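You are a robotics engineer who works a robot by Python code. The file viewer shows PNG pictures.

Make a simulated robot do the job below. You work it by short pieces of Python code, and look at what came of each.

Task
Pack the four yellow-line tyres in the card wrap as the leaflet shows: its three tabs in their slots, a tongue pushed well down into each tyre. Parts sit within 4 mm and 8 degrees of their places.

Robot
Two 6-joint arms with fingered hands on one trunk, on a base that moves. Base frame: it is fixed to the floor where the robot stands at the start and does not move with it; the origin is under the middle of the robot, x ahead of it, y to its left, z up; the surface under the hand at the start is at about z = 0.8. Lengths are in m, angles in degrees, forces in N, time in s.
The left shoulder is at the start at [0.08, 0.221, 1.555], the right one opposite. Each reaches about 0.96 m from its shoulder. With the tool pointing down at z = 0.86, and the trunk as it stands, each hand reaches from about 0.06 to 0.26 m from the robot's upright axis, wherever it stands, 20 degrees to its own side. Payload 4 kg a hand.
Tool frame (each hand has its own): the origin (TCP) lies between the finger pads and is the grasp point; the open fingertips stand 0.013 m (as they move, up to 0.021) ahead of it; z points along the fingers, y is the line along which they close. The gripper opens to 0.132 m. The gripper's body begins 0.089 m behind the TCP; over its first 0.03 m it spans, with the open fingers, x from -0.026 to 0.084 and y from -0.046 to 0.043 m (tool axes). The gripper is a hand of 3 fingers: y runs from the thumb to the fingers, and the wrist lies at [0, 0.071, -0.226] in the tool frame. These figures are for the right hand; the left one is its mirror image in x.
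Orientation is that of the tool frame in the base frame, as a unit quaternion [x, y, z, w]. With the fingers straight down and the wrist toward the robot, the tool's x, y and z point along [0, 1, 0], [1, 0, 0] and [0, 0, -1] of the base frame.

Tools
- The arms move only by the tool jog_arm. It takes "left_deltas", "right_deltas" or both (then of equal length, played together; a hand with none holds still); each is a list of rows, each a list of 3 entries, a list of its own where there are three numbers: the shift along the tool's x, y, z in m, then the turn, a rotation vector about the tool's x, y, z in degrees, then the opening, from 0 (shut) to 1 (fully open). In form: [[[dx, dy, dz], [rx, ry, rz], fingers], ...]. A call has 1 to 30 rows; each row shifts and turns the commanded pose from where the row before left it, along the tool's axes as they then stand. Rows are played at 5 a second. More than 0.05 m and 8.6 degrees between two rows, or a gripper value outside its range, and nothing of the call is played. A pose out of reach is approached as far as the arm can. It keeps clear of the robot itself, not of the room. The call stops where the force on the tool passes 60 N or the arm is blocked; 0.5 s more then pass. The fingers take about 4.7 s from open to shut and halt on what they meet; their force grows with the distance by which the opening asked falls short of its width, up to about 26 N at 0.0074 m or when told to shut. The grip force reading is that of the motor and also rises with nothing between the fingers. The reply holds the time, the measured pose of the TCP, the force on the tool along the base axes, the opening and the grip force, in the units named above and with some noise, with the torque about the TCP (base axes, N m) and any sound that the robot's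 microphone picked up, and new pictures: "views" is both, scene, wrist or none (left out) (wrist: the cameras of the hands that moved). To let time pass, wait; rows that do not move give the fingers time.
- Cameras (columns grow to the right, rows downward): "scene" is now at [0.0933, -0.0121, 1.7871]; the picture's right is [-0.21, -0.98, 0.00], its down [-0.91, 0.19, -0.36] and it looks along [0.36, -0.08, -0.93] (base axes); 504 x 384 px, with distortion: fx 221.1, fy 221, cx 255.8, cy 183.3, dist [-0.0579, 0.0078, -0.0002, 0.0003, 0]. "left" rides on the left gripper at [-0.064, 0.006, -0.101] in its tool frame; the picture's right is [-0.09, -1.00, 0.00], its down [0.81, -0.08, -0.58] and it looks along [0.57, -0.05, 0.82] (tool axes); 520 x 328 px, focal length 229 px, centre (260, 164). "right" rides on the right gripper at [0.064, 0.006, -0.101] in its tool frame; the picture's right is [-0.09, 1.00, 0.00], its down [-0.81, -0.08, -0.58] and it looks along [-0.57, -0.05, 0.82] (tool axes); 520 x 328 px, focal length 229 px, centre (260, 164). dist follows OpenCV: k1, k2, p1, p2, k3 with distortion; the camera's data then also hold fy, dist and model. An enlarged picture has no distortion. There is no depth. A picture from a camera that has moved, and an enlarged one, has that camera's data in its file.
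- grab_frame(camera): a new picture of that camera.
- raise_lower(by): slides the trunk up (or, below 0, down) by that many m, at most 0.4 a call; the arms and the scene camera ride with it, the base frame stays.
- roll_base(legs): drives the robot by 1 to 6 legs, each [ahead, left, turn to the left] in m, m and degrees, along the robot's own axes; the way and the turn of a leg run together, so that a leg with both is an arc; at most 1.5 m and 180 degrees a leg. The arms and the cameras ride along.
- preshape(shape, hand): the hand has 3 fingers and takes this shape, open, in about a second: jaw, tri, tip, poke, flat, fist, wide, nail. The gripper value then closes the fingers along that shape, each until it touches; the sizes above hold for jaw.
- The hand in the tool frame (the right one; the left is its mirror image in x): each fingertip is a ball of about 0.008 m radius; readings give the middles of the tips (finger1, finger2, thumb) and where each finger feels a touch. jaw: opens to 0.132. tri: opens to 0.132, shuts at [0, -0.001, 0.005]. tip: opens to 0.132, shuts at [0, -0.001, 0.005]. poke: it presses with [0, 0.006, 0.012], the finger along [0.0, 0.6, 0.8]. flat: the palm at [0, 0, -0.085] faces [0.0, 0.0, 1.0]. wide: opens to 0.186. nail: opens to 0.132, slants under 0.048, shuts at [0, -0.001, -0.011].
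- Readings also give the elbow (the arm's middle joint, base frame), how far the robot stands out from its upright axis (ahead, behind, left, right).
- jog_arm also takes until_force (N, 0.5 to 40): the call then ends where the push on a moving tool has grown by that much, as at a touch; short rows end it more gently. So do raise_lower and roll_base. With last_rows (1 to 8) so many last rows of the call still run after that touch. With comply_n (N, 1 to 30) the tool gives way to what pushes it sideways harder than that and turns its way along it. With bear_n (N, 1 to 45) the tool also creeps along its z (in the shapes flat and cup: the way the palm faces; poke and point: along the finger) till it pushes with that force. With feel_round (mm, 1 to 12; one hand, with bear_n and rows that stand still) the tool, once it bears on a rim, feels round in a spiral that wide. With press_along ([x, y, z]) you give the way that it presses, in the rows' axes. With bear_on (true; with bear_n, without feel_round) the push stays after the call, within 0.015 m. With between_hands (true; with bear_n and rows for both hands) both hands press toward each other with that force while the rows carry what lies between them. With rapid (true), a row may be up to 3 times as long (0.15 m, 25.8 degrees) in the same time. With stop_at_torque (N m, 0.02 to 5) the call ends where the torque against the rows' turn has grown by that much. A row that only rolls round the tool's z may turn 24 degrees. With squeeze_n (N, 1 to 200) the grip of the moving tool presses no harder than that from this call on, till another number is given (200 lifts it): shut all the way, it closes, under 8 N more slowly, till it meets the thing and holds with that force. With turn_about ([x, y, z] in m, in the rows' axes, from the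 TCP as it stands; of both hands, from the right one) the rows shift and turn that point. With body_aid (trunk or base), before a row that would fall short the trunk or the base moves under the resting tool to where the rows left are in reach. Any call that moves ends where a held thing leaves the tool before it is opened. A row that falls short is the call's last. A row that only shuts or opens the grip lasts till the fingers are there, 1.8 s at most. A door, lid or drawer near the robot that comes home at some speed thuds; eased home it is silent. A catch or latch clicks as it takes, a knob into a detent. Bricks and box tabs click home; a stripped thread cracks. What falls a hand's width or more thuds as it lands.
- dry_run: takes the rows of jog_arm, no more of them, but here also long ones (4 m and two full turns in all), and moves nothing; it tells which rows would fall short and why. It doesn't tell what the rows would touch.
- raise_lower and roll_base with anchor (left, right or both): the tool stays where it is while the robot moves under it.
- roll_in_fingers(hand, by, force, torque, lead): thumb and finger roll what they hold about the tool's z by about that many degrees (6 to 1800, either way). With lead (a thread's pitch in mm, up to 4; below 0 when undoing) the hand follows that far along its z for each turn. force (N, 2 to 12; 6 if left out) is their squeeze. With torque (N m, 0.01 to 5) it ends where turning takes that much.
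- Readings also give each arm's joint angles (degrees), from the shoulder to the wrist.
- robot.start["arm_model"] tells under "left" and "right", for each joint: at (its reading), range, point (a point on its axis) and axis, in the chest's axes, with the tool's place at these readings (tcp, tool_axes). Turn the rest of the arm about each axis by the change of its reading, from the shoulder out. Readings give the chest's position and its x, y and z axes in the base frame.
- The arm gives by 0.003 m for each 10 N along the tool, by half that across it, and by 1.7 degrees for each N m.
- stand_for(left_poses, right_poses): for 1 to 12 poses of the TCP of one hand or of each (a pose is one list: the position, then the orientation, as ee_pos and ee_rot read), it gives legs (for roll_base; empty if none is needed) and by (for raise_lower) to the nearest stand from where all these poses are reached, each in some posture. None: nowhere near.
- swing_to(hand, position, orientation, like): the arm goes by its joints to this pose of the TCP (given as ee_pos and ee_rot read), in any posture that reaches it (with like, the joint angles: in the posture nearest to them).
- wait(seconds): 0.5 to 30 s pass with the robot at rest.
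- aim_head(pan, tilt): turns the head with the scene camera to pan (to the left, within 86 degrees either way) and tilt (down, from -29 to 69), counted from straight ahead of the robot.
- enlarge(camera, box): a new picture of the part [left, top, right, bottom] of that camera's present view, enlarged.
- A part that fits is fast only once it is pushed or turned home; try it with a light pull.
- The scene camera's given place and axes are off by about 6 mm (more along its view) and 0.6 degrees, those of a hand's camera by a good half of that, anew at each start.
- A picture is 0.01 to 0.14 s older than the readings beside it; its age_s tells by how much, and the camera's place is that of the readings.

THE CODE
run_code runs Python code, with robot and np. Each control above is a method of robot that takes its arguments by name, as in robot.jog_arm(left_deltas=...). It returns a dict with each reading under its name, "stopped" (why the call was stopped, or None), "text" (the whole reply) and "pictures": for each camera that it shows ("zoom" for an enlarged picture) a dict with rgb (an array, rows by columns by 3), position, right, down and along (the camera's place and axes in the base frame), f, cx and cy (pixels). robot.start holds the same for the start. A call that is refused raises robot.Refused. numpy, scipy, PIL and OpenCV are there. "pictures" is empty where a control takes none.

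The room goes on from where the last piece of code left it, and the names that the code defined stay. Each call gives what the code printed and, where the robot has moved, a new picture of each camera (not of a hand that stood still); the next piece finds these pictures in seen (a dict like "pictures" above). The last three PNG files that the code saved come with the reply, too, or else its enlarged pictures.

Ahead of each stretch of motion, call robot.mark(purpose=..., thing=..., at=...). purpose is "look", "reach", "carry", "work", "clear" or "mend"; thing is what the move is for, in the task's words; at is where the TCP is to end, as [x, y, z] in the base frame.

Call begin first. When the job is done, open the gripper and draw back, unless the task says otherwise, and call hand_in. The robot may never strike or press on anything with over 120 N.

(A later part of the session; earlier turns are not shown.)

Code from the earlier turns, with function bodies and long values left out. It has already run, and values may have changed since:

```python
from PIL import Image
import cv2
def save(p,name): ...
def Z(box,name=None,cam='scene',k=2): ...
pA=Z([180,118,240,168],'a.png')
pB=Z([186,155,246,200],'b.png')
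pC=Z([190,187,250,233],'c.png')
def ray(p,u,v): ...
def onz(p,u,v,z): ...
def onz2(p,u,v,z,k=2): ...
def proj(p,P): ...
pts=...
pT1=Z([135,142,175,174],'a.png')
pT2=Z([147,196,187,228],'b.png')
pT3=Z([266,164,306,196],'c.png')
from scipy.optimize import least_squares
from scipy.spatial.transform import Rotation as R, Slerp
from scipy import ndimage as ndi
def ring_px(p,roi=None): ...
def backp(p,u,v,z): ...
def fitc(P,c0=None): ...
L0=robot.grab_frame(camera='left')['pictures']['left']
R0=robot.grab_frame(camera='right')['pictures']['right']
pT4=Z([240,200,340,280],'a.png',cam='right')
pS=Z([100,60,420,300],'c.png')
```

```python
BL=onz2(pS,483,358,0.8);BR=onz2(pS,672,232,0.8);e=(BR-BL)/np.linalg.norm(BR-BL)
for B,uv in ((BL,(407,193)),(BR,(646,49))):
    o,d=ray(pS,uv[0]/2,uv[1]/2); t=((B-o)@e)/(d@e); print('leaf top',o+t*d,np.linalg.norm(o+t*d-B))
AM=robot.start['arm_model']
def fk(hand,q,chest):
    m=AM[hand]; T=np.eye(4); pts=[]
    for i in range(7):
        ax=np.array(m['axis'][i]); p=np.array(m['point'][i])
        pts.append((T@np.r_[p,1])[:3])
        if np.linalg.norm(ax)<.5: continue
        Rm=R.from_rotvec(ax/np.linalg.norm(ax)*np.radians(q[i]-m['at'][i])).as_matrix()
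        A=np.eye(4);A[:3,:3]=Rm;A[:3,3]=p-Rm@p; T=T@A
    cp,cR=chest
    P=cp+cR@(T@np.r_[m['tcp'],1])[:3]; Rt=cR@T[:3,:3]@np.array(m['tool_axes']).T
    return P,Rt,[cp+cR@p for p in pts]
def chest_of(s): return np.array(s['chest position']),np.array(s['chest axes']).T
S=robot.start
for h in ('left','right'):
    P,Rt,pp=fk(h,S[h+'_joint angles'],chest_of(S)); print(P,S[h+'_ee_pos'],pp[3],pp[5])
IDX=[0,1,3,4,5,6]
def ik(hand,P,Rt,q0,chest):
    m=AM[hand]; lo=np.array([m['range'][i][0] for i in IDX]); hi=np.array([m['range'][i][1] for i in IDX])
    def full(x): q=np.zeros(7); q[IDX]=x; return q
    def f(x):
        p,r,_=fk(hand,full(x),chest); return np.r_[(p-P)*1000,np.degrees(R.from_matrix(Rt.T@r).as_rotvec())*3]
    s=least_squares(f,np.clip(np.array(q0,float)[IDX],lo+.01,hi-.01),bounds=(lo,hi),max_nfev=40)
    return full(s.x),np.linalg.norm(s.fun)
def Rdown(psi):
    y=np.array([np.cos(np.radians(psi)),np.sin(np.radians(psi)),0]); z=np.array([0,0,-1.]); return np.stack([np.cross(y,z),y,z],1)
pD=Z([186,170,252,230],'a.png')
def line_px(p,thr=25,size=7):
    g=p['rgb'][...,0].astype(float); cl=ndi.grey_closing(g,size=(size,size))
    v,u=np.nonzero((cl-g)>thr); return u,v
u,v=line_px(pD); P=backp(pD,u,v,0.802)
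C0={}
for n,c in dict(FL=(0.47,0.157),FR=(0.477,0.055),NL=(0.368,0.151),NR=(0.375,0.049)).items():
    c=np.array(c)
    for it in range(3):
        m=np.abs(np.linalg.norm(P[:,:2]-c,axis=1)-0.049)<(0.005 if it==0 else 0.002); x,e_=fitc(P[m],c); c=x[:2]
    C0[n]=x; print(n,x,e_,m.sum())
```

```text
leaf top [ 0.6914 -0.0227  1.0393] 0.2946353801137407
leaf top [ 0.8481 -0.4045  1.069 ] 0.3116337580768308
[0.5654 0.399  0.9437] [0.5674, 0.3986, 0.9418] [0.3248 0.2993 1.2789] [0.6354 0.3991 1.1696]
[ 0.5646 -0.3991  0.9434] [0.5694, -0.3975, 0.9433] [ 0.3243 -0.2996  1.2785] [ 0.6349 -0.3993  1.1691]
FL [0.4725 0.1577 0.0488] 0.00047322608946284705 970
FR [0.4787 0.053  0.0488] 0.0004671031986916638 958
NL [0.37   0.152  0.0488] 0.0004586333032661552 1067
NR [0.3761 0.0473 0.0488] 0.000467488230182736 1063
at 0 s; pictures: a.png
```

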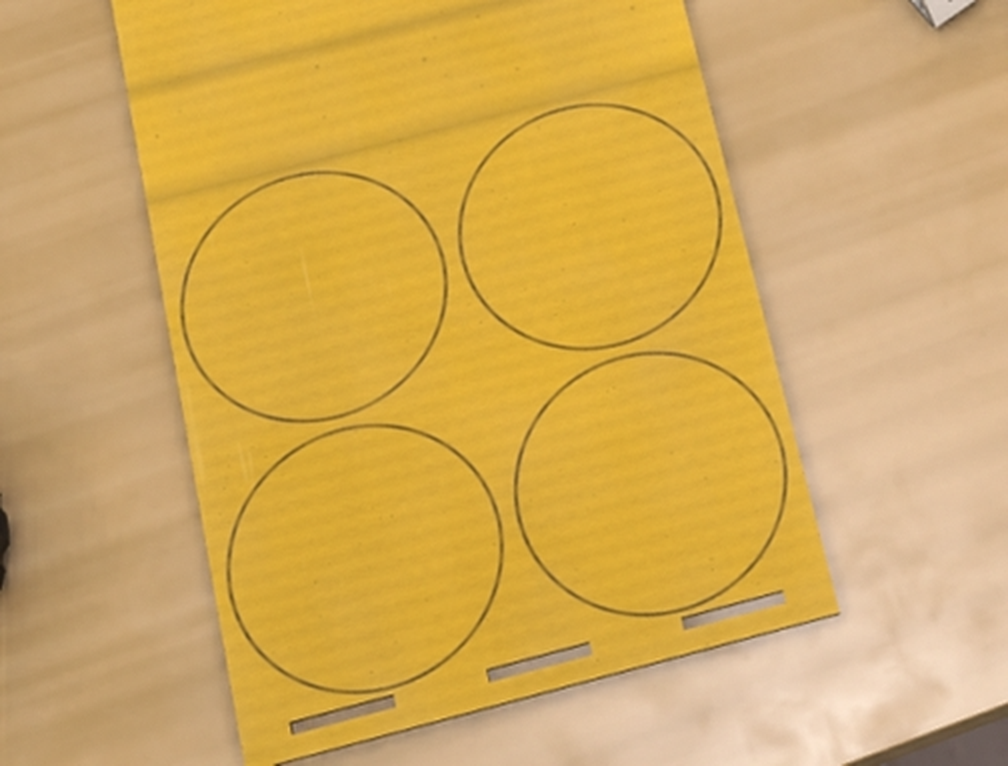

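```python
cp0,cR0=chest_of(S)
def ikbest(hand,P,Rt,chest,seeds=None):
    out=[]
    for q5 in (-90,0,90):
        for q6 in (-70,70):
            for q7 in (-100,100):
                q,e_=ik(hand,np.array(P),Rt,[10,37,0,50,q5,q6,q7],chest)
                if e_<0.5 and not any(np.abs(q-o).max()<2 for o in out): out.append(q)
    return out
for dz in (-0.2,):
    ch=(cp0+[0,0,dz],cR0)
    for hand,n,P,psis in (('left','T1',(0.70,0.369,0.825),(93,138)),('left','T2',(0.412,0.322,0.825),(93,138)),('left','FL',(0.48,0.156,0.825),(93,138)),('left','NL',(0.378,0.15,0.825),(93,138)),
        ('right','T4',(0.588,-0.632,0.825),(-132,-160)),('right','T3',(0.456,-0.232,0.825),(-90,-132)),('right','FR',(0.487,0.05,0.825),(-87,-132,-177)),('right','NR',(0.384,0.045,0.825),(-87,-132))):
        for psi in psis:
            print(dz,n,psi,[np.round(q).astype(int).tolist() for q in ikbest(hand,P,Rdown(psi),ch)])
```

```text
-0.2 T1 93 [[20, 59, 0, 12, -142, 86, -114], [20, 59, 0, 12, 38, -86, 66]]
-0.2 T1 138 [[19, 37, 0, 54, 36, -73, 114], [19, 37, 0, 54, -144, 73, -66]]
-0.2 T2 93 []
-0.2 T2 138 [[28, -9, 0, 117, 37, -92, 117], [28, -9, 0, 117, -143, 92, -63]]
-0.2 FL 93 [[1, 3, 0, 105, 41, -102, 103], [1, 3, 0, 105, -139, 102, -77]]
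-0.2 FL 138 [[-3, -4, 0, 113, 25, -77, 142], [-3, -4, 0, 113, -155, 77, -38]]
-0.2 NL 93 [[0, -12, 0, 120, 41, -102, 104], [0, -12, 0, 120, -139, 102, -76]]
-0.2 NL 138 [[-5, -20, 0, 127, 23, -74, 144], [-5, -20, 0, 127, -157, 74, -36]]
-0.2 T4 -132 [[45, 58, 0, 14, -139, 79, -104], [45, 58, 0, 14, 41, -79, 76]]
-0.2 T4 -160 [[45, 42, 0, 46, -142, 72, -71], [45, 42, 0, 46, 38, -72, 109]]
-0.2 T3 -90 [[12, 2, 0, 107, -138, 112, -87], [12, 2, 0, 107, 42, -112, 93]]
-0.2 T3 -132 [[11, -6, 0, 115, 34, -86, 126], [11, -6, 0, 115, -147, 86, -54]]
-0.2 FR -87 [[-26, 12, 0, 93, 36, -88, 117], [-26, 12, 0, 93, -144, 88, -63]]
-0.2 FR -132 [[-31, 7, 0, 100, 11, -69, 163]]
-0.2 FR -177 [[-38, 8, 0, 98, -23, -74, -145], [-38, 8, 0, 98, 157, 74, 35]]
-0.2 NR -87 [[-32, -1, 0, 110, 34, -87, 124], [-32, -1, 0, 110, -146, 87, -56]]
-0.2 NR -132 [[-40, -6, 0, 115, 6, -69, 172]]
at 0 s; pictures: none, as the robot has not moved
```

```python
ST=dict(robot.start); LOG=[]
def upd(r):
    global ST
    for k,v in r.items():
        if k!='pictures': ST[k]=v
    LOG.append(r); return r
def pose(h): return np.array(ST[h+'_ee_pos'],float),R.from_quat(ST[h+'_ee_rot']).as_matrix()
def torows(P0,R0_,path):
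    rows=[];P=P0;Rc=R0_
    for Pn,Rn,g in path:
        rows.append([(Rc.T@(Pn-P)).tolist(),np.degrees(R.from_matrix(Rc.T@Rn).as_rotvec()).tolist(),float(np.clip(g,0,1))]); P=Pn;Rc=Rn
    return rows
def rowmax(rows): return max(np.linalg.norm(r[0]) for r in rows),max(np.linalg.norm(r[1]) for r in rows)
def ease(n,a=0.25):
    t=(np.arange(n)+.5)/n; v=np.minimum(1,np.minimum(t,1-t)/a); s=np.cumsum(v); return s/s[-1]
def jpath(h,q1,n,g0,g1,goal=None):
    q0=np.array(ST[h+'_joint angles']); ch=chest_of(ST)
    P0,R0_=pose(h); Pm,Rm,_=fk(h,q0,ch); out=[]
    for s in ease(n):
        P,Rt,_=fk(h,q0+(q1-q0)*s,ch)
        out.append((P+(P0-Pm)*(1-s),R.from_rotvec(R.from_matrix(R0_@Rm.T).as_rotvec()*(1-s)).as_matrix()@Rt,g0+(g1-g0)*s))
    return out
def show(r,hs=('left','right')):
    print('t',r.get('time_s'),'stopped',r['stopped'])
    for h in hs:
        P,Rt=pose(h); print(h,P,'y',Rt[:,1],'z',Rt[:,2],'F',r[h+'_contact_force'],'gap',r[h+'_finger_gap'],'grip',r[h+'_gripper_force'],'q',r[h+'_joint angles'])
    for k,v in r.items():
        if k not in robot.start: print(k,v)
ch=chest_of(ST)
qL,eL=ik('left',np.array([0.699,0.369,1.08]),Rdown(138),[19,37,0,54,36,-73,114],ch)
qR,eR=ik('right',np.array([0.588,-0.632,1.08]),Rdown(-162),[45,42,0,46,38,-72,109],ch)
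print(qL,eL,qR,eR)
pl=jpath('left',qL,28,1,1);pr=jpath('right',qR,28,1,1)
for a,b in list(zip(pl,pr))[::3]: print(a[0],a[1][:,2],b[0],b[1][:,2])
rl=torows(*pose('left'),pl);rr=torows(*pose('right'),pr);print(rowmax(rl),rowmax(rr))
print(robot.dry_run(left_deltas=rl,right_deltas=rr)['text'])
```

```text
[ 19.0499  37.1235   0.      63.7807  34.7465 -80.7572 119.4703] 2.515710597870693e-13 [ 44.4491  40.8727   0.      57.1353  35.4756 -79.1869 116.6369] 4.0682669108676353e-13
[0.5684 0.399  0.942 ] [ 0.0013  0.0036 -1.    ] [ 0.5702 -0.3987  0.9435] [-0.0002 -0.0021 -1.    ]
[0.5836 0.4057 0.9452] [ 0.0584  0.0583 -0.9966] [ 0.5813 -0.4164  0.9466] [ 0.055  -0.0555 -0.997 ]
[0.6127 0.4194 0.956 ] [ 0.1521  0.1757 -0.9726] [ 0.6    -0.4566  0.9572] [ 0.1373 -0.1772 -0.9746]
[0.6406 0.4335 0.9747] [ 0.2028  0.3046 -0.9307] [ 0.6115 -0.5068  0.9754] [ 0.1614 -0.3161 -0.9349]
[0.6588 0.4406 0.9951] [ 0.1849  0.3873 -0.9032] [ 0.6108 -0.5513  0.9955] [ 0.1109 -0.4026 -0.9087]
[0.6701 0.4379 1.015 ] [ 0.1234  0.4018 -0.9074] [ 0.6024 -0.5863  1.0152] [ 0.0241 -0.409  -0.9122]
[0.6786 0.4237 1.0346] [ 0.0525  0.3337 -0.9412] [ 0.5925 -0.6102  1.0347] [-0.0482 -0.3263 -0.944 ]
[0.688  0.3986 1.056 ] [ 0.0059  0.186  -0.9826] [ 0.587  -0.6243  1.0562] [-0.0598 -0.1719 -0.9833]
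[0.696  0.3769 1.0734] [-0.002   0.0506 -0.9987] [ 0.5872 -0.6303  1.0734] [-0.0215 -0.0446 -0.9988]
[0.699 0.369 1.08 ] [ 0.  0. -1.] [ 0.588 -0.632  1.08 ] [ 0. -0. -1.]
(np.float64(0.013073566951215308), np.float64(7.197313683512497)) (np.float64(0.01875985742648076), np.float64(8.268888377511232))
every row is in reach
left fingertips at the last pose, as now bent (base frame): [[0.651, 0.428, 1.077], [0.635, 0.41, 1.077], [0.754, 0.319, 1.078]]
right fingertips at the last pose, as now bent (base frame): [[0.518, -0.667, 1.076], [0.511, -0.645, 1.076], [0.656, -0.61, 1.077]]
at 0 s; pictures: scene
```

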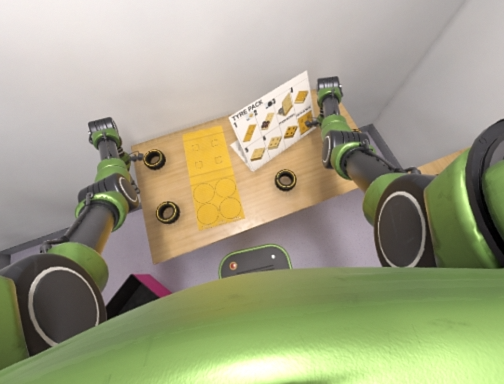

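```python
PICS=[]
def keep(tag,cams=('left','right')):
    out={}
    for c in cams:
        p=robot.grab_frame(camera=c)['pictures'][c]; p['tag']=tag;p['cam']=c
        if c!='scene': p['ee']=pose(c)
        PICS.append(p); out[c]=p
    return out
keep('start')
robot.mark(purpose='reach',thing='the two far yellow-line tyres',at=[0.588,-0.632,0.92])
r=upd(robot.jog_arm(left_deltas=rl,right_deltas=rr)); show(r)
k1=keep('hi'); save(k1['left'],'a.png'); save(k1['right'],'b.png')
if r['stopped'] is None:
    r=upd(robot.raise_lower(by=-0.16)); show(r); print(r['text'])
    k2=keep('hover')
```

```text
t 6.7 stopped None
left [0.698  0.3688 1.0822] y [-0.7408  0.6718 -0.0006] z [ 0.0047  0.0043 -1.    ] F [0.1, 0.5, 0.1] gap 0.1321 grip 0.1 q [19.2, 36.0, 0.0, 66.2, 34.7, -81.7, 119.6]
right [ 0.585  -0.6333  1.0808] y [-0.9512 -0.3087  0.    ] z [ 0. -0. -1.] F [0.0, -0.2, 0.3] gap 0.1319 grip 0.1 q [45.0, 39.8, 0.0, 59.4, 35.7, -80.3, 116.8]
left joints allow a turn about the tool's z of [70.0, -50.0]
right joints allow a turn about the tool's z of [50.0, -50.0]
t 9.3 stopped None
left [0.6971 0.3687 0.9239] y [-0.7408  0.6718 -0.0006] z [ 0.0047  0.0043 -1.    ] F [-0.1, -0.3, 1.2] gap 0.1321 grip 0.1 q [19.2, 36.1, 0.0, 66.1, 34.7, -81.8, 119.6]
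right [ 0.5848 -0.6333  0.9224] y [-0.9512 -0.3087  0.    ] z [ 0. -0. -1.] F [0.2, -0.5, -0.1] gap 0.1319 grip 0.1 q [45.0, 39.9, 0.0, 59.3, 35.7, -80.3, 116.9]
time_s: 9.3
left_ee_pos: [0.6971, 0.3687, 0.9239]
left_ee_rot: [-0.405, 0.914, 0.001, 0.003]
left_contact_force: [-0.1, -0.3, 1.2]
left_ft_torque: [-0.02, 0.02, 0.01]
left_finger_gap: 0.1321
left_gripper_force: 0.1
left_shape: jaw
left_fingertips: [[-0.0126, 0.0743, 0.0052], [0.0126, 0.0739, 0.0053], [-0.0003, -0.0747, 0.0038]]
left_joint angles: [19.2, 36.1, 0.0, 66.1, 34.7, -81.8, 119.6]
left_elbow: [0.3189, 0.3061, 1.1159]
right_ee_pos: [0.5848, -0.6333, 0.9224]
right_ee_rot: [0.809, -0.588, 0.0, 0.0]
right_contact_force: [0.2, -0.5, -0.1]
right_ft_torque: [-0.01, -0.03, 0.03]
right_finger_gap: 0.1319
right_gripper_force: 0.1
right_shape: jaw
right_fingertips: [[0.0124, 0.0746, 0.0045], [-0.0119, 0.074, 0.0046], [0.0006, -0.0752, 0.004]]
right_joint angles: [45.0, 39.9, 0.0, 59.3, 35.7, -80.3, 116.9]
right_elbow: [0.2716, -0.4133, 1.13]
trunk travel left (down, up): [-0.648, 0.192]
robot x, y, heading: [-0.0027, 0.0015, -0.0]
stands out: [0.767, 0.29, 0.479, 0.723]
chest position: [0.0041, -0.0014, 1.3961]
chest axes: [[1.0, 0.0, -0.0029], [0.0, 1.0, 0.0007], [0.0029, -0.0007, 1.0]]
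head pan, tilt: [-12.0, 68.4]
at 9 s; pictures: scene, right, left, a.png, b.png
```

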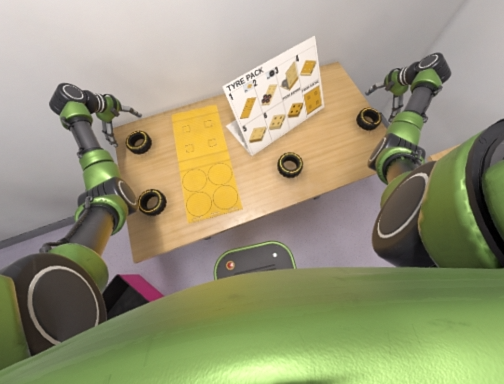

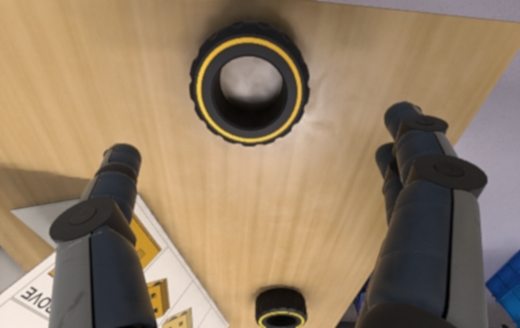

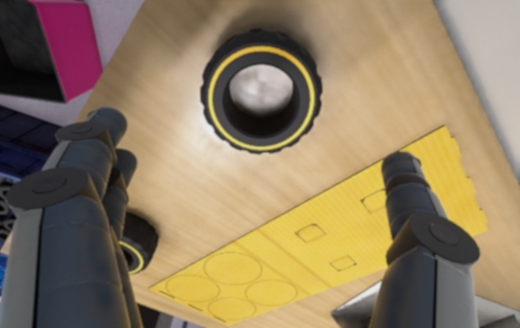

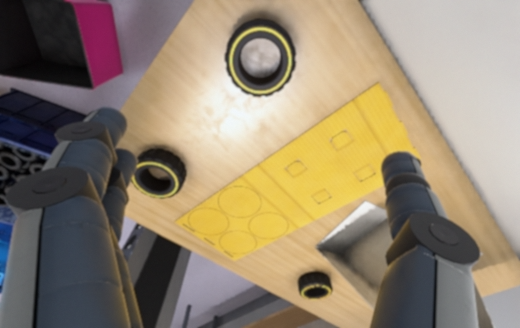

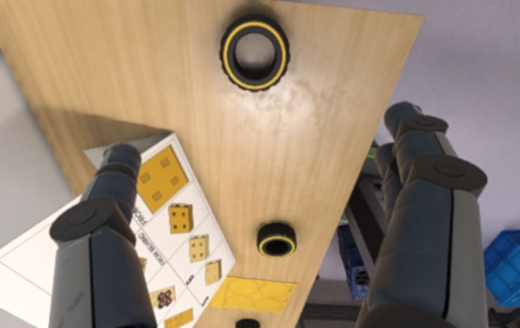

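```python
pe1=Z([400,110,500,180],'a.png',cam='left')
pe2=Z([140,230,300,328],'b.png',cam='left')
pe3=Z([280,60,332,120],'c.png')
for z in (0.84,0.845,0.85):
    print('z',z)
    for n,p,roi in (('T1hi',k1['left'],(220,10,300,100)),('T1hov',k2['left'],(195,20,330,160)),('T1 0',L0,(0,0,200,110)),('T4hi',k1['right'],(215,10,295,95)),('T4hov',k2['right'],(185,15,315,150)),('T4 0',R0,(250,220,330,275))):
        u,v=ring_px(p,roi); print(' ',n,len(u),*fitc(backp(p,u,v,z)))
for p in PICS:
    P,Rt=p['ee']; print(p['tag'],p['cam'],Rt.T@(p['position']-P),Rt.T@p['along'],Rt.T@p['right'])
```

```text
z 0.84
  T1hi 4 [0.7147 0.4046 0.0009] 6.880623682219925e-06
  T1hov 874 [0.6953 0.3647 0.0422] 0.000966300934309855
  T1 0 1376 [0.7023 0.37   0.0415] 0.0011168675611240367
  T4hi 808 [ 0.5942 -0.6368  0.0404] 0.001336327137367973
  T4hov 1583 [ 0.593  -0.6348  0.0404] 0.0009820918829502867
  T4 0 296 [ 0.5888 -0.6392  0.0405] 0.0017003323109519367
z 0.845
  T1hi 4 [0.715  0.4048 0.0008] 6.780672729819292e-06
  T1hov 874 [0.6964 0.3662 0.041 ] 0.0009408519711391373
  T1 0 1376 [0.6992 0.3692 0.0405] 0.0010891148860714683
  T4hi 808 [ 0.5943 -0.6377  0.0398] 0.0013168494489921995
  T4hov 1583 [ 0.5932 -0.6365  0.0393] 0.0009546903791638681
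  T4 0 296 [ 0.5884 -0.6318  0.0395] 0.0016620068760852362
z 0.85
  T1hi 4 [0.7153 0.4051 0.0008] 6.68072177779401e-06
  T1hov 874 [0.6975 0.3677 0.0399] 0.0009154247694033273
  T1 0 1376 [0.696  0.3683 0.0395] 0.0010610553481466348
  T4hi 808 [ 0.5944 -0.6386  0.0392] 0.0012973999075156506
  T4hov 1583 [ 0.5933 -0.6382  0.0382] 0.000927670100620677
  T4 0 296 [ 0.588  -0.6244  0.0385] 0.0016184643687809468
start left [-0.0648  0.0073 -0.1015] [ 0.5713 -0.0515  0.8191] [-0.0927 -0.9957  0.002 ]
start right [ 0.0611  0.0036 -0.1009] [-0.5728 -0.0509  0.8181] [-0.0923  0.9957 -0.0027]
hi left [-0.0642  0.0055 -0.1016] [ 0.5707 -0.0516  0.8197] [-0.092  -0.9958  0.0013]
hi right [ 0.0659  0.0066 -0.1016] [-0.5712 -0.055   0.819 ] [-0.0933  0.9956  0.0017]
hover left [-0.064   0.0052 -0.1012] [ 0.5727 -0.0502  0.8182] [-0.0897 -0.996   0.0017]
hover right [ 0.0645  0.007  -0.1004] [-0.5733 -0.0524  0.8176] [-0.0923  0.9957 -0.0008]
at 9 s; pictures: a.png, b.png, c.png
```

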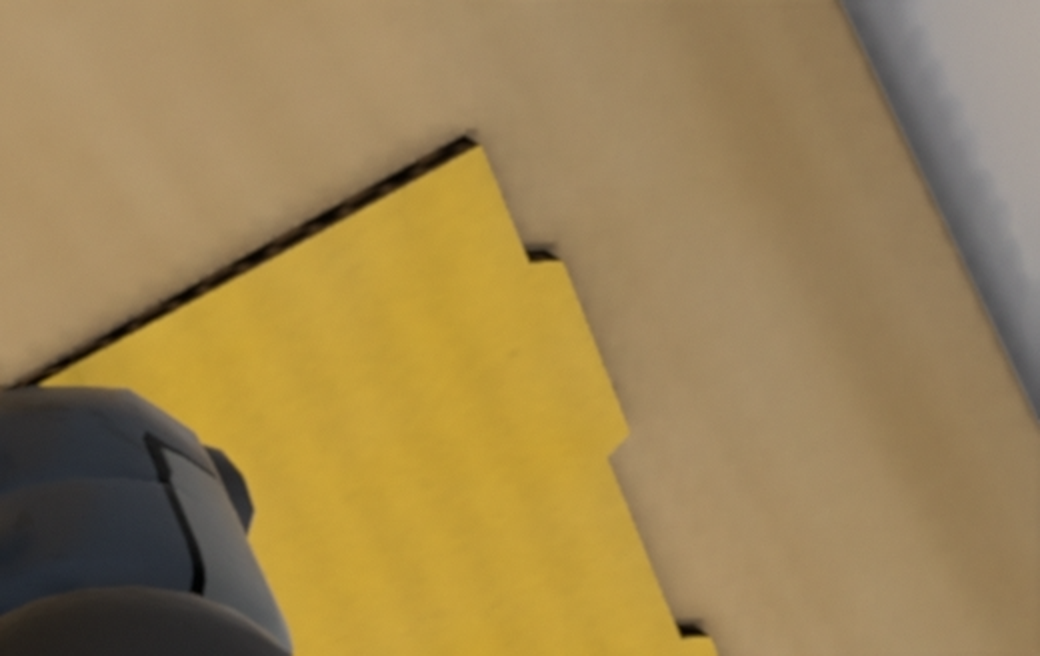

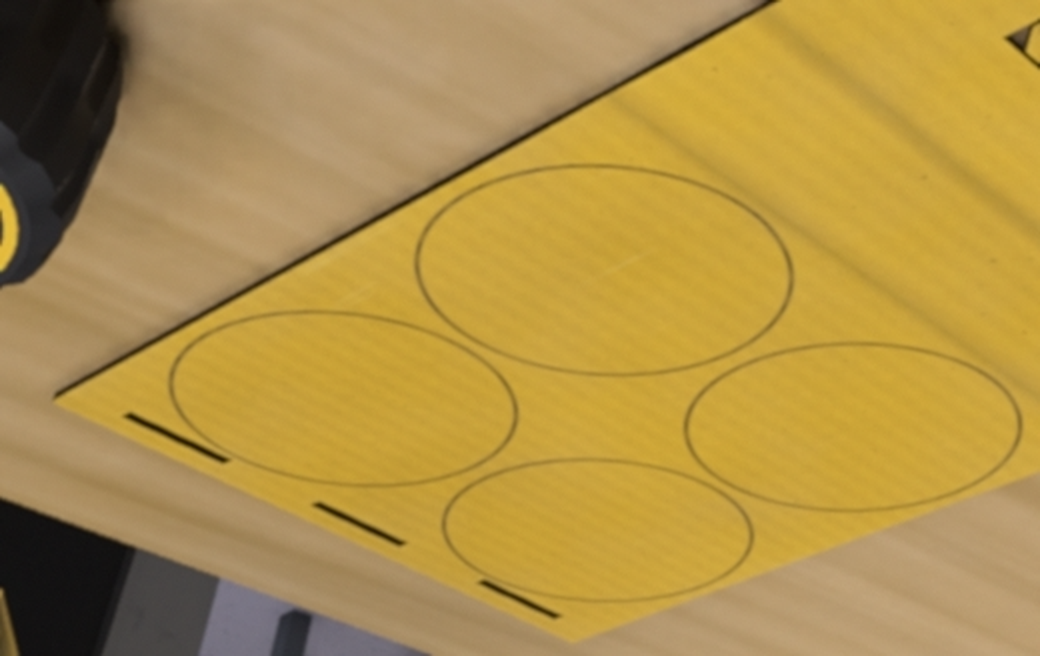

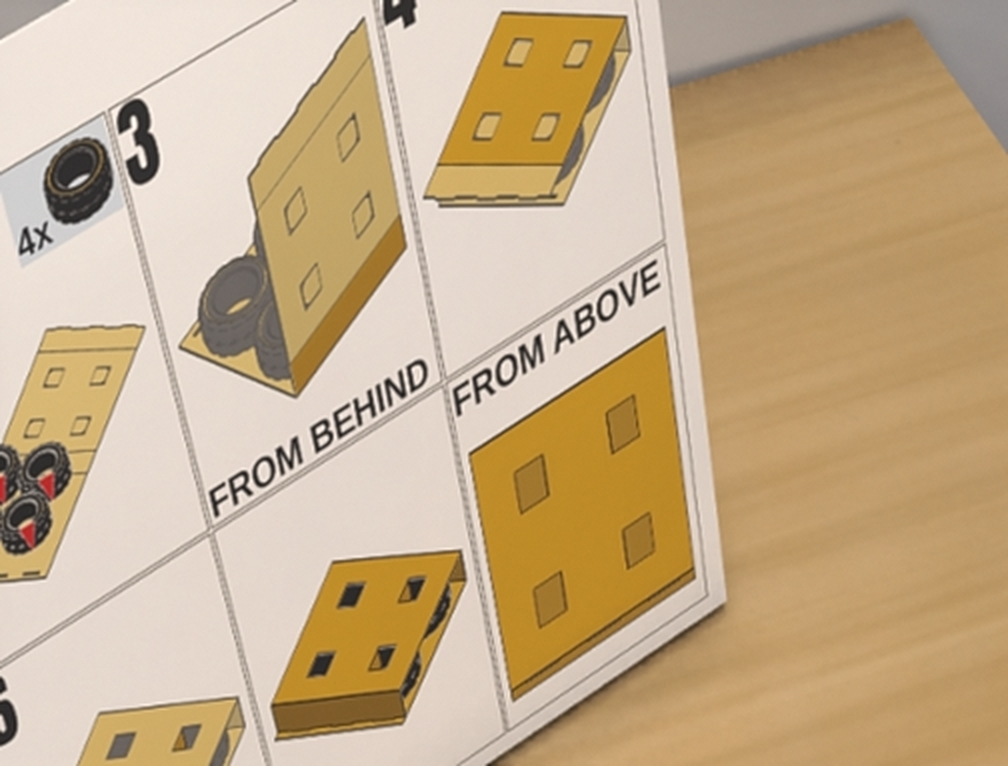

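```python
def sample(img,uv): return ndi.map_coordinates(img,[uv[...,1],uv[...,0]],order=1,mode='constant',cval=np.nan)
def circ_obs(p,c,z,rad,kind,w=0.005,n=72,iters=3):
    rgb=p['rgb'].astype(float)
    img=(rgb[...,0]+rgb[...,1])/2 if kind=='ring' else -rgb[...,0]
    yel=(rgb[...,0]+rgb[...,1])/2-rgb[...,2]
    c=np.array(c[:2],float)
    for it in range(iters):
        ww=w if it==0 else min(w,0.004)
        out=[]
        for a in np.linspace(0,2*np.pi,n,endpoint=False):
            rs=rad+np.linspace(-ww,ww,61); P=np.c_[c[0]+rs*np.cos(a),c[1]+rs*np.sin(a),np.full(61,z)]
            uv=proj(p,P); s=sample(img,uv); y=sample(yel,uv)
            if np.isnan(s).any(): continue
            i=np.argmax(s) if kind!='ring' else np.argmax(y)
            if i<4 or i>56: continue
            lo=max(s[:i].min(),s[i:].min())
            if s[i]-lo<(40 if kind=='ring' else 10): continue
            if kind=='ring' and y[i]<35: continue
            if kind!='ring' and (min(y[0],y[-1])<60 or y[i]<35): continue
            th=(s[i]+lo)/2; a0=i;a1=i
            while a0>0 and s[a0-1]>th: a0-=1
            while a1<60 and s[a1+1]>th: a1+=1
            wv=s[a0:a1+1]-th; out.append((uv[a0:a1+1]*wv[:,None]).sum(0)/wv.sum())
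        if len(out)<10: return None,None
        out=np.array(out); P=backp(p,out[:,0],out[:,1],z); x,e_=fitc(P,c); c=x[:2]; rad=x[2]
    res=np.abs(np.linalg.norm(P[:,:2]-c,axis=1)-rad); out=out[res<max(4*e_,0.0004)]
    return out,x
OBS=[]  # (cam, shot, pic, name, kind, uv)
def addc(cam,shot,p,name,c,kind,w=0.006,z=None,rad=None):
    z=(0.845 if kind=='ring' else 0.803) if z is None else z
    rad=(0.0402 if kind=='ring' else 0.0488) if rad is None else rad
    uv,x=circ_obs(p,c,z,rad,kind,w)
    if uv is None: print(cam,shot,name,'none'); return
    print(cam,shot,name,len(uv),x)
    if abs(x[2]-rad)<0.003: OBS.append((cam,shot,p,name,kind,uv))
G=dict(T1=(0.697,0.367),T2=(0.411,0.322),T3=(0.453,-0.231),T4=(0.592,-0.635))
addc('scene','s0',pT1,'T1',(0.6877,0.372),'ring');addc('scene','s0',pT2,'T2',(0.4047,0.3243),'ring');addc('scene','s0',pT3,'T3',(0.4475,-0.2305),'ring')
for n in C0: addc('scene','s0',pD,n,C0[n],'circ',0.003)
for n,box,c in (('T1',[118,126,160,158],(0.689,0.371)),('T2',[131,186,173,218],(0.405,0.324)),('T3',[269,148,311,180],(0.448,-0.231)),('T4',[348,102,390,134],(0.585,-0.633))):
    addc('scene','s1',Z(box),n,c,'ring',0.008)
pD1=Z([176,155,248,226])
for n in C0: addc('scene','s1',pD1,n,C0[n],'circ',0.004)
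addc('left','l0',L0,'T1',(0.6992,0.3692),'ring');addc('left','l0',L0,'T2',(0.4127,0.322),'ring')
addc('left','l1',k1['left'],'T1',G['T1'],'ring',0.008);addc('left','l1',k1['left'],'T2',(0.405,0.318),'ring',0.01)
addc('left','l2',Z([180,20,340,165],cam='left'),'T1',G['T1'],'ring')
for n,uv in dict(FL=(604,265),FR=(853,424),NL=(343,395),NR=(597,527)).items():
    c=onz2(pe2,*uv,0.803); addc('left','l2',pe2,n,c,'circ',0.005)
addc('right','r0',pT4,'T4',(0.5884,-0.6318),'ring');addc('right','r1',k1['right'],'T4',(0.5943,-0.6377),'ring');addc('right','r2',Z([170,10,330,155],cam='right'),'T4',(0.5932,-0.6365),'ring')
addc('right','r1',k1['right'],'T3',onz(k1['right'],277,245,0.845),'ring',0.01)
```

```text
scene s0 T1 72 [0.6876 0.3722 0.0402]
scene s0 T2 72 [0.4047 0.3243 0.0402]
scene s0 T3 72 [ 0.4475 -0.2305  0.0405]
scene s0 FL 72 [0.4721 0.1576 0.0487]
scene s0 FR 72 [0.4783 0.053  0.0487]
scene s0 NL 71 [0.3697 0.1518 0.0487]
scene s0 NR 71 [0.3758 0.0472 0.0487]
scene s1 T1 72 [0.6879 0.3738 0.0402]
scene s1 T2 72 [0.4049 0.3258 0.0402]
scene s1 T3 72 [ 0.4479 -0.2293  0.0406]
scene s1 T4 72 [ 0.5982 -0.6398  0.0409]
scene s1 FL 72 [0.4727 0.1593 0.0487]
scene s1 FR 72 [0.4789 0.0546 0.0488]
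scene s1 NL 70 [0.3701 0.1536 0.0488]
scene s1 NR 69 [0.3763 0.0489 0.0488]
left l0 T1 50 [0.6992 0.3691 0.0405]
left l0 T2 31 [0.4127 0.3221 0.0408]
left l1 T1 72 [0.6981 0.3685 0.0405]
left l1 T2 43 [0.4141 0.3223 0.0402]
left l2 T1 72 [0.6965 0.3658 0.0411]
left l2 FL 72 [0.4706 0.1461 0.0498]
left l2 FR 72 [0.4754 0.0388 0.0498]
left l2 NL 69 [0.3662 0.1416 0.0497]
left l2 NR 68 [0.3709 0.0345 0.0497]
right r0 T4 72 [ 0.5889 -0.6333  0.0397]
right r1 T4 72 [ 0.5943 -0.6377  0.0397]
right r2 T4 72 [ 0.5929 -0.6363  0.0393]
right r1 T3 24 [ 0.4555 -0.2357  0.0397]
at 9 s; pictures: 044_zoom.png, 045_zoom.png, 046_zoom.png
```

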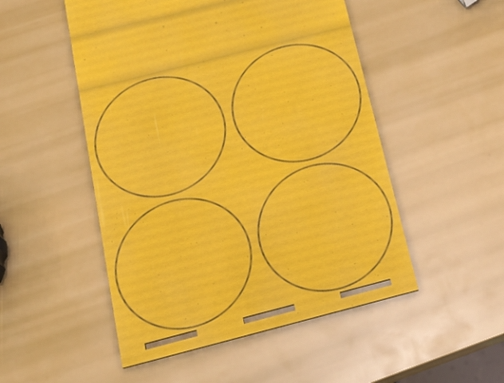

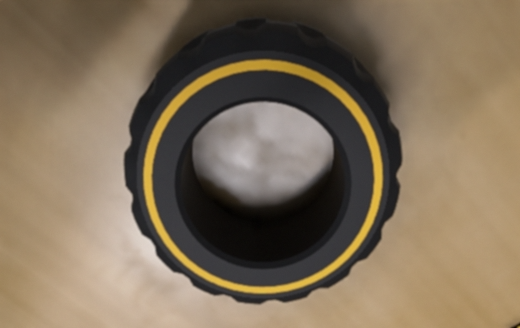

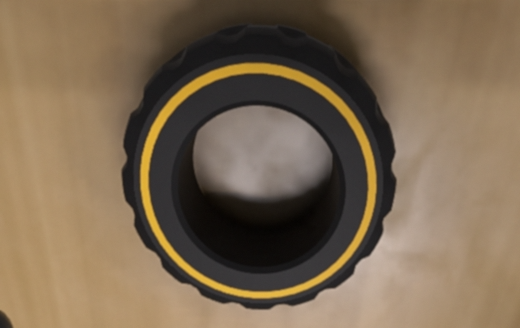

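```python
def corr(p,m,s=None):
    A=np.stack([p['right'],p['down'],p['along']],1); U,_,Vt=np.linalg.svd(A); A=U@Vt
    pos=p['position']+A@m[:3]; A=A@R.from_rotvec(m[3:]).as_matrix()
    if s is not None: pos=pos+s[:3]; A=R.from_rotvec(s[3:]).as_matrix()@A
    q=dict(p); q.update(position=pos,right=A[:,0],down=A[:,1],along=A[:,2]); return q
MNT={c:np.zeros(6) for c in ('scene','left','right')}; SH={}
for n in C0: G[n]=tuple(C0[n][:2])
GL=dict(zt=0.845,zc=0.803,rr=0.0402,rc=0.0488)
PRI={}
def BA(verbose=True):
    shots=sorted({o[1] for o in OBS}); names=sorted({o[3] for o in OBS}); cams=['scene','left','right']
    x0=np.r_[np.concatenate([MNT[c] for c in cams]),np.concatenate([SH.get(s,np.zeros(6)) for s in shots]),np.concatenate([G[n] for n in names]),GL['zt'],GL['zc'],GL['rr'],GL['rc']]
    def un(x):
        m={c:x[6*i:6*i+6] for i,c in enumerate(cams)}; k=18
        s={c:x[k+6*i:k+6*i+6] for i,c in enumerate(shots)}; k+=6*len(shots)
        g={c:x[k+2*i:k+2*i+2] for i,c in enumerate(names)}
        return m,s,g,x[-4:]
    def f(x):
        m,s,g,(zt,zc,rr_,rc)=un(x); res=[]
        for cam,shot,p,name,kind,uv in OBS:
            q=corr(p,m[cam],s[shot]); P=backp(q,uv[:,0],uv[:,1],zt if kind=='ring' else zc)
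            res.append((np.linalg.norm(P[:,:2]-g[name],axis=1)-(rr_ if kind=='ring' else rc))/(0.0005 if p['f']>300 else 0.001))
        res.append(m['scene']/np.r_[.005,.005,.009,[np.radians(.5)]*3])
        for c in cams[1:]: res.append(m[c]/np.r_[.003,.003,.005,[np.radians(.3)]*3])
        for c in shots: res.append(s[c]/np.r_[[.0008]*3,[np.radians(.1)]*3])
        if 'zc' in PRI: res.append([(zc-PRI['zc'])/0.0007])
        return np.concatenate(res)
    sol=least_squares(f,x0,x_scale=0.001)
    m,s,g,gl=un(sol.x); MNT.update(m);SH.update(s);G.update(g);GL.update(zip(('zt','zc','rr','rc'),gl))
    sd=np.sqrt(np.diag(np.linalg.inv(sol.jac.T@sol.jac))); ms,ss,gs,gls=un(sd)
    if verbose:
        print('cost',sol.cost)
        for c in cams: print(c,m[c][:3],np.degrees(m[c][3:]))
        for c in shots: print(c,s[c][:3],np.degrees(s[c][3:]))
    for n in names: print(n,g[n],gs[n])
    print(gl,gls)
BA()
```

```text
cost 23.31441705213465
scene [ 0.0039 -0.0037  0.0068] [-0.0026 -0.2048  0.7369]
left [ 0.0007 -0.0021  0.0019] [-0.1196 -0.2017  0.0518]
right [ 0.0019  0.0017 -0.0037] [ 0.0395  0.0287 -0.3076]
l0 [-0.0001 -0.      0.0005] [ 0.0005  0.006  -0.0618]
l1 [-0.0002 -0.0006  0.0003] [-0.0679  0.022  -0.0341]
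l2 [ 0.0002  0.0007 -0.001 ] [0.0708 0.0018 0.0783]
r0 [ 0.0001  0.     -0.0004] [0.0424 0.0261 0.0052]
r1 [-0.0007  0.0009  0.0001] [0.0584 0.0545 0.0341]
r2 [ 0.0006 -0.0008  0.0004] [-0.0267 -0.0343 -0.0094]
s0 [-0.0003  0.0001 -0.0001] [ 0.0058 -0.017  -0.0157]
s1 [ 0.0004 -0.0002  0.0001] [ 0.0122  0.0133 -0.0087]
FL [0.4782 0.1552] [0.0005 0.0005]
FR [0.4829 0.0512] [0.0005 0.0005]
NL [0.3763 0.1506] [0.0005 0.0005]
NR [0.381  0.0466] [0.0005 0.0005]
T1 [0.6978 0.3679] [0.0006 0.0006]
T2 [0.4143 0.3227] [0.0006 0.0006]
T3 [ 0.4493 -0.2304] [0.0005 0.0006]
T4 [ 0.592  -0.6369] [0.0007 0.0007]
[0.845  0.8061 0.0402 0.0484] [0.0027 0.0027 0.     0.0001]
at 9 s; pictures: none, as the robot has not moved
```

```python
CAMOFF={'left':np.array([-0.064,0.006,-0.101]),'right':np.array([0.064,0.006,-0.101])}
def camA(p):
    A=np.stack([p['right'],p['down'],p['along']],1); U,_,Vt=np.linalg.svd(A); return U@Vt
CAMR={h:R.from_matrix([p['ee'][1].T@camA(p) for p in PICS if p['cam']==h]).mean().as_matrix() for h in ('left','right')}
def meas(h):
    p=robot.grab_frame(camera=h)['pictures'][h]; P,Rt=pose(h)
    R2=camA(p)@CAMR[h].T; P2=p['position']-R2@CAMOFF[h]
    return (P+P2)/2,R.from_matrix([Rt,R2]).mean().as_matrix()
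CMD={h:meas(h) for h in ('left','right')}; GAP={'left':1.,'right':1.}
def blend(h,w=0.3):
    P,Rt=meas(h); Pc,Rc=CMD[h]
    CMD[h]=(Pc+(P-Pc)*w,Rc@R.from_rotvec(R.from_matrix(Rc.T@Rt).as_rotvec()*w).as_matrix())
    return P-Pc
from scipy.interpolate import PchipInterpolator
def wpath(h,wps,v=0.035,w=7.,nmin=3,start=None,a=0.25):
    # smooth path through waypoints (P,R,gap)
    P0,R0_=CMD[h] if start is None else start[:2]
    Ps=[P0]+[np.array(x[0],float) for x in wps]; Rs=[R0_]; gs=[GAP[h] if start is None else start[2]]
    for x in wps: Rs.append(Rs[-1] if x[1] is None else x[1]); gs.append(gs[-1] if x[2] is None else x[2])
    d=[max(np.linalg.norm(Ps[i+1]-Ps[i])/v,np.degrees(R.from_matrix(Rs[i].T@Rs[i+1]).magnitude())/w,0.3) for i in range(len(wps))]
    t=np.r_[0,np.cumsum(d)]; n=max(nmin,int(np.ceil(t[-1]/(1-a))))
    ts=np.minimum(ease(n,a)*t[-1],t[-1]); fp=PchipInterpolator(t,np.array(Ps)); sl=Slerp(t,R.from_matrix(Rs))
    return [(fp(s),sl(s).as_matrix(),float(np.interp(s,t,gs))) for s in ts]
def play(paths,free=True,quiet=False,**kw):
    n=max(len(p) for p in paths.values()); paths={h:p+[p[-1]]*(n-len(p)) for h,p in paths.items()}
    for i in range(0,n,30):
        args={h+'_deltas':torows(*CMD[h],p[i:i+30]) for h,p in paths.items()}
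        r=upd(robot.jog_arm(**args,**kw))
        for h,p in paths.items():
            e_=p[i:i+30][-1]; GAP[h]=e_[2]
            if r['stopped'] is None and not any(k in kw for k in ('bear_n','comply_n')):
                CMD[h]=(e_[0],e_[1])
                if free:
                    d=blend(h)
                    if np.linalg.norm(d)>0.004: print('OFF',h,d)
            else: CMD[h]=meas(h)
        if r['stopped'] is not None: break
    if not quiet: show(r,tuple(paths))
    return r
def hold(h,g,n=1): return [(CMD[h][0],CMD[h][1],g)]*n
def dry(paths):
    n=max(len(p) for p in paths.values()); paths={h:p+[p[-1]]*(n-len(p)) for h,p in paths.items()}
    k=int(np.ceil(n/30)); idx=list(range(n-1,-1,-k))[::-1]
    for h,p in paths.items(): print(h,n,'rows, max',rowmax(torows(*CMD[h],p)))
    print(robot.dry_run(**{h+'_deltas':torows(*CMD[h],[p[i] for i in idx]) for h,p in paths.items()})['text'])
robot.mark(purpose='reach',thing='the two far yellow-line tyres',at=[*G['T4'],0.832])
r=play({'left':wpath('left',[((*G['T1'],0.87),Rdown(138),0.93),((*G['T1'],0.832),None,0.86)],v=0.022),'right':wpath('right',[((*G['T4'],0.87),Rdown(-162),0.93),((*G['T4'],0.832),None,0.86)],v=0.022)})
if r['stopped'] is None:
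    r=play({'left':hold('left',0.6,2),'right':hold('right',0.6,2)},squeeze_n=10)
    print(r['left_fingertips'],r['right_fingertips'])
```

```text
t 11.1 stopped None
left [0.6986 0.369  0.8295] y [-0.7462  0.6657 -0.001 ] z [-0.001  -0.0026 -1.    ] F [0.3, -0.5, 0.9] gap 0.1139 grip 0.0 q [19.2, 37.3, 0.0, 48.4, 37.5, -68.4, 110.2]
right [ 0.5932 -0.6354  0.8317] y [-0.9512 -0.3087  0.    ] z [ 0. -0. -1.] F [-1.0, -0.3, -0.6] gap 0.1154 grip 0.0 q [44.6, 44.8, 0.0, 35.2, 39.3, -64.8, 105.0]
left_touch [None, None, [0.0015, -0.0564, -0.0077]]
left joints allow a turn about the tool's z of [30.0, -50.0]
right joints allow a turn about the tool's z of [50.0, -10.0]
t 12.9 stopped None
left [0.6989 0.3689 0.8296] y [-0.7462  0.6657 -0.001 ] z [-0.001  -0.0026 -1.    ] F [0.6, 0.2, -0.8] gap 0.0786 grip 0.1 q [19.2, 37.3, 0.0, 48.4, 37.5, -68.4, 110.2]
right [ 0.5932 -0.6354  0.8313] y [-0.9512 -0.3087  0.    ] z [ 0. -0. -1.] F [0.6, 0.0, 0.0] gap 0.0937 grip 10.1 q [44.6, 44.8, 0.0, 35.2, 39.3, -64.8, 104.9]
left_mean force [0.15, -0.17, -0.22]
right_mean force [0.35, 0.02, 0.1]
right_touch [[0.01, 0.048, 0.0048], [-0.011, 0.0478, 0.0048], [-0.001, -0.0507, 0.0025]]
left joints allow a turn about the tool's z of [30.0, -50.0]
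right joints allow a turn about the tool's z of [50.0, -10.0]
[[-0.0126, 0.0475, 0.005], [0.0118, 0.0469, 0.0053], [0.0005, -0.0471, 0.0043]] [[0.0115, 0.0538, 0.0052], [-0.0119, 0.055, 0.0046], [-0.0002, -0.0556, 0.0041]]
at 13 s; pictures: scene, right, left
```

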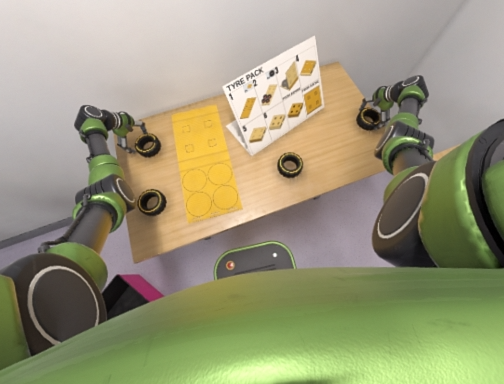

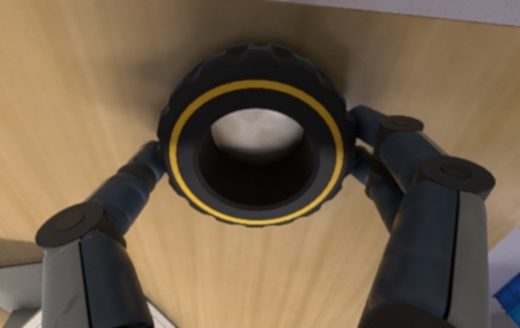

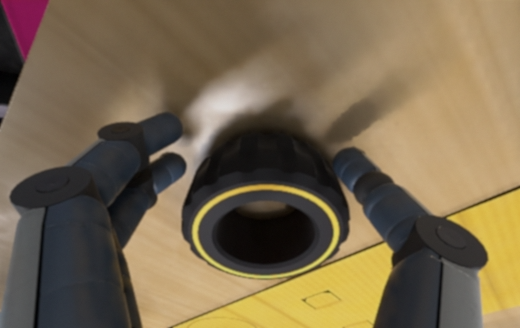

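```python
k3=keep('grip1')
def toolcam(p,h):
    # camera in tool frame (corrected)
    q=dict(p); A=CAMR[h]; q.update(position=CAMOFF[h],right=A[:,0],down=A[:,1],along=A[:,2]); return corr(q,MNT[h])
def ring3d(p,uv,c0,z0,n0=(0,0)):
    # free circle of known radius: centre + tilt
    o=p['position']; d=p['along'][None]+np.outer((uv[:,0]-p['cx'])/p['f'],p['right'])+np.outer((uv[:,1]-p['cy'])/p['f'],p['down'])
    def f(x):
        n=np.array([x[3],x[4],1.]); t=((x[:3]-o)@n)/(d@n); return np.linalg.norm(o+d*t[:,None]-x[:3],axis=1)-GL['rr']
    s=least_squares(f,[*c0[:2],z0,0,0],x_scale=[.001]*3+[.01]*2); return s.x[:3],np.degrees(s.x[3:]),np.abs(s.fun).mean()
pl_=Z([160,110,370,290],'a.png',cam='left'); q=corr(pl_,MNT['left'])
c=onz(corr(k3['left'],MNT['left']),265,236,0.845); uv,x=circ_obs(q,c,0.845,0.0402,'ring',0.008); print(c,x,ring3d(q,uv,x,0.845))
ps=Z([122,122,174,164],'b.png'); q=corr(ps,MNT['scene']); uv,x=circ_obs(q,x,0.845,0.0402,'ring',0.008); print(x,len(uv))
pr_=Z([140,30,380,235],cam='right'); q=toolcam(pr_,'right'); uv,x=circ_obs(q,(0,0),-0.013,0.0402,'ring',0.008); print('right in hand',x,ring3d(q,uv,x,-0.013))
im=k3['left']['rgb'].copy(); im=cv2.resize(im,None,fx=2,fy=2,interpolation=cv2.INTER_CUBIC); q=toolcam(k3['left'],'left')
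for t in ST['left_fingertips']:
    uv=proj(q,np.array(t)); cv2.circle(im,(int(uv[0]*2),int(uv[1]*2)),3,(255,0,0),-1)
Image.fromarray(im).save('c.png')
print(LOG[-2]['text']);print(LOG[-1]['text'])
```

```text
[0.6756 0.3311 0.845 ] [0.6738 0.3283 0.0402] (array([0.6737, 0.3282, 0.845 ]), array([-0.0419, -0.0585]), np.float64(2.2004812809609784e-05))
[0.6734 0.329  0.0402] 72
right in hand [-0.0015  0.      0.0406] (array([-0.0009,  0.0001, -0.0137]), array([-0.1312,  0.0964]), np.float64(2.2205297112734943e-05))
time_s: 11.1
left_ee_pos: [0.6986, 0.369, 0.8295]
left_ee_rot: [-0.409, 0.913, -0.001, -0.001]
left_contact_force: [0.3, -0.5, 0.9]
left_ft_torque: [0.0, 0.01, 0.03]
left_finger_gap: 0.1139
left_gripper_force: 0.0
left_shape: jaw
left_fingertips: [[-0.0121, 0.0656, 0.006], [0.0121, 0.0646, 0.0064], [-0.0006, -0.0663, 0.0044]]
left_touch: [-, -, [0.0015, -0.0564, -0.0077]]
left_joint angles: [19.2, 37.3, 0.0, 48.4, 37.5, -68.4, 110.2]
left_elbow: [0.3217, 0.3053, 1.1195]
right_ee_pos: [0.5932, -0.6354, 0.8317]
right_ee_rot: [0.809, -0.588, 0.0, 0.0]
right_contact_force: [-1.0, -0.3, -0.6]
right_ft_torque: [0.0, -0.04, -0.02]
right_finger_gap: 0.1154
right_gripper_force: 0.0
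right_shape: jaw
right_fingertips: [[0.012, 0.0636, 0.0056], [-0.0124, 0.0631, 0.0058], [0.0007, -0.0626, 0.0056]]
right_joint angles: [44.6, 44.8, 0.0, 35.2, 39.3, -64.8, 105.0]
right_elbow: [0.2866, -0.4244, 1.1559]
left joints allow a turn about the tool's z of: [30.0, -50.0]
right joints allow a turn about the tool's z of: [50.0, -10.0]
trunk travel left (down, up): [-0.648, 0.192]
robot x, y, heading: [-0.0027, 0.0015, -0.0]
stands out: [0.764, 0.29, 0.482, 0.726]
chest position: [0.0045, -0.0015, 1.396]
chest axes: [[1.0, 0.0, -0.0032], [0.0, 1.0, 0.0007], [0.0032, -0.0007, 1.0]]
head pan, tilt: [-12.0, 68.4]
time_s: 12.9
left_ee_pos: [0.6989, 0.3689, 0.8296]
left_ee_rot: [-0.409, 0.913, -0.001, -0.001]
left_contact_force: [0.6, 0.2, -0.8]
left_mean force: [0.15, -0.17, -0.22]
left_ft_torque: [0.01, -0.02, 0.0]
left_finger_gap: 0.0786
left_gripper_force: 0.1
left_shape: jaw
left_fingertips: [[-0.0126, 0.0475, 0.005], [0.0118, 0.0469, 0.0053], [0.0005, -0.0471, 0.0043]]
left_joint angles: [19.2, 37.3, 0.0, 48.4, 37.5, -68.4, 110.2]
left_elbow: [0.3217, 0.3053, 1.1195]
right_ee_pos: [0.5932, -0.6354, 0.8313]
right_ee_rot: [0.809, -0.588, 0.0, 0.0]
right_contact_force: [0.6, 0.0, 0.0]
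right_mean force: [0.35, 0.02, 0.1]
right_ft_torque: [0.01, 0.01, 0.0]
right_finger_gap: 0.0937
right_gripper_force: 10.1
right_shape: jaw
right_fingertips: [[0.0115, 0.0538, 0.0052], [-0.0119, 0.055, 0.0046], [-0.0002, -0.0556, 0.0041]]
right_touch: [[0.01, 0.048, 0.0048], [-0.011, 0.0478, 0.0048], [-0.001, -0.0507, 0.0025]]
right_joint angles: [44.6, 44.8, 0.0, 35.2, 39.3, -64.8, 104.9]
right_elbow: [0.2866, -0.4244, 1.1559]
left joints allow a turn about the tool's z of: [30.0, -50.0]
right joints allow a turn about the tool's z of: [50.0, -10.0]
trunk travel left (down, up): [-0.648, 0.192]
robot x, y, heading: [-0.0027, 0.0015, -0.0]
stands out: [0.762, 0.29, 0.482, 0.726]
chest position: [0.0046, -0.0016, 1.396]
chest axes: [[1.0, 0.0, -0.0033], [0.0, 1.0, 0.0008], [0.0033, -0.0008, 1.0]]
head pan, tilt: [-12.0, 68.4]
at 13 s; pictures: a.png, b.png, c.png
```

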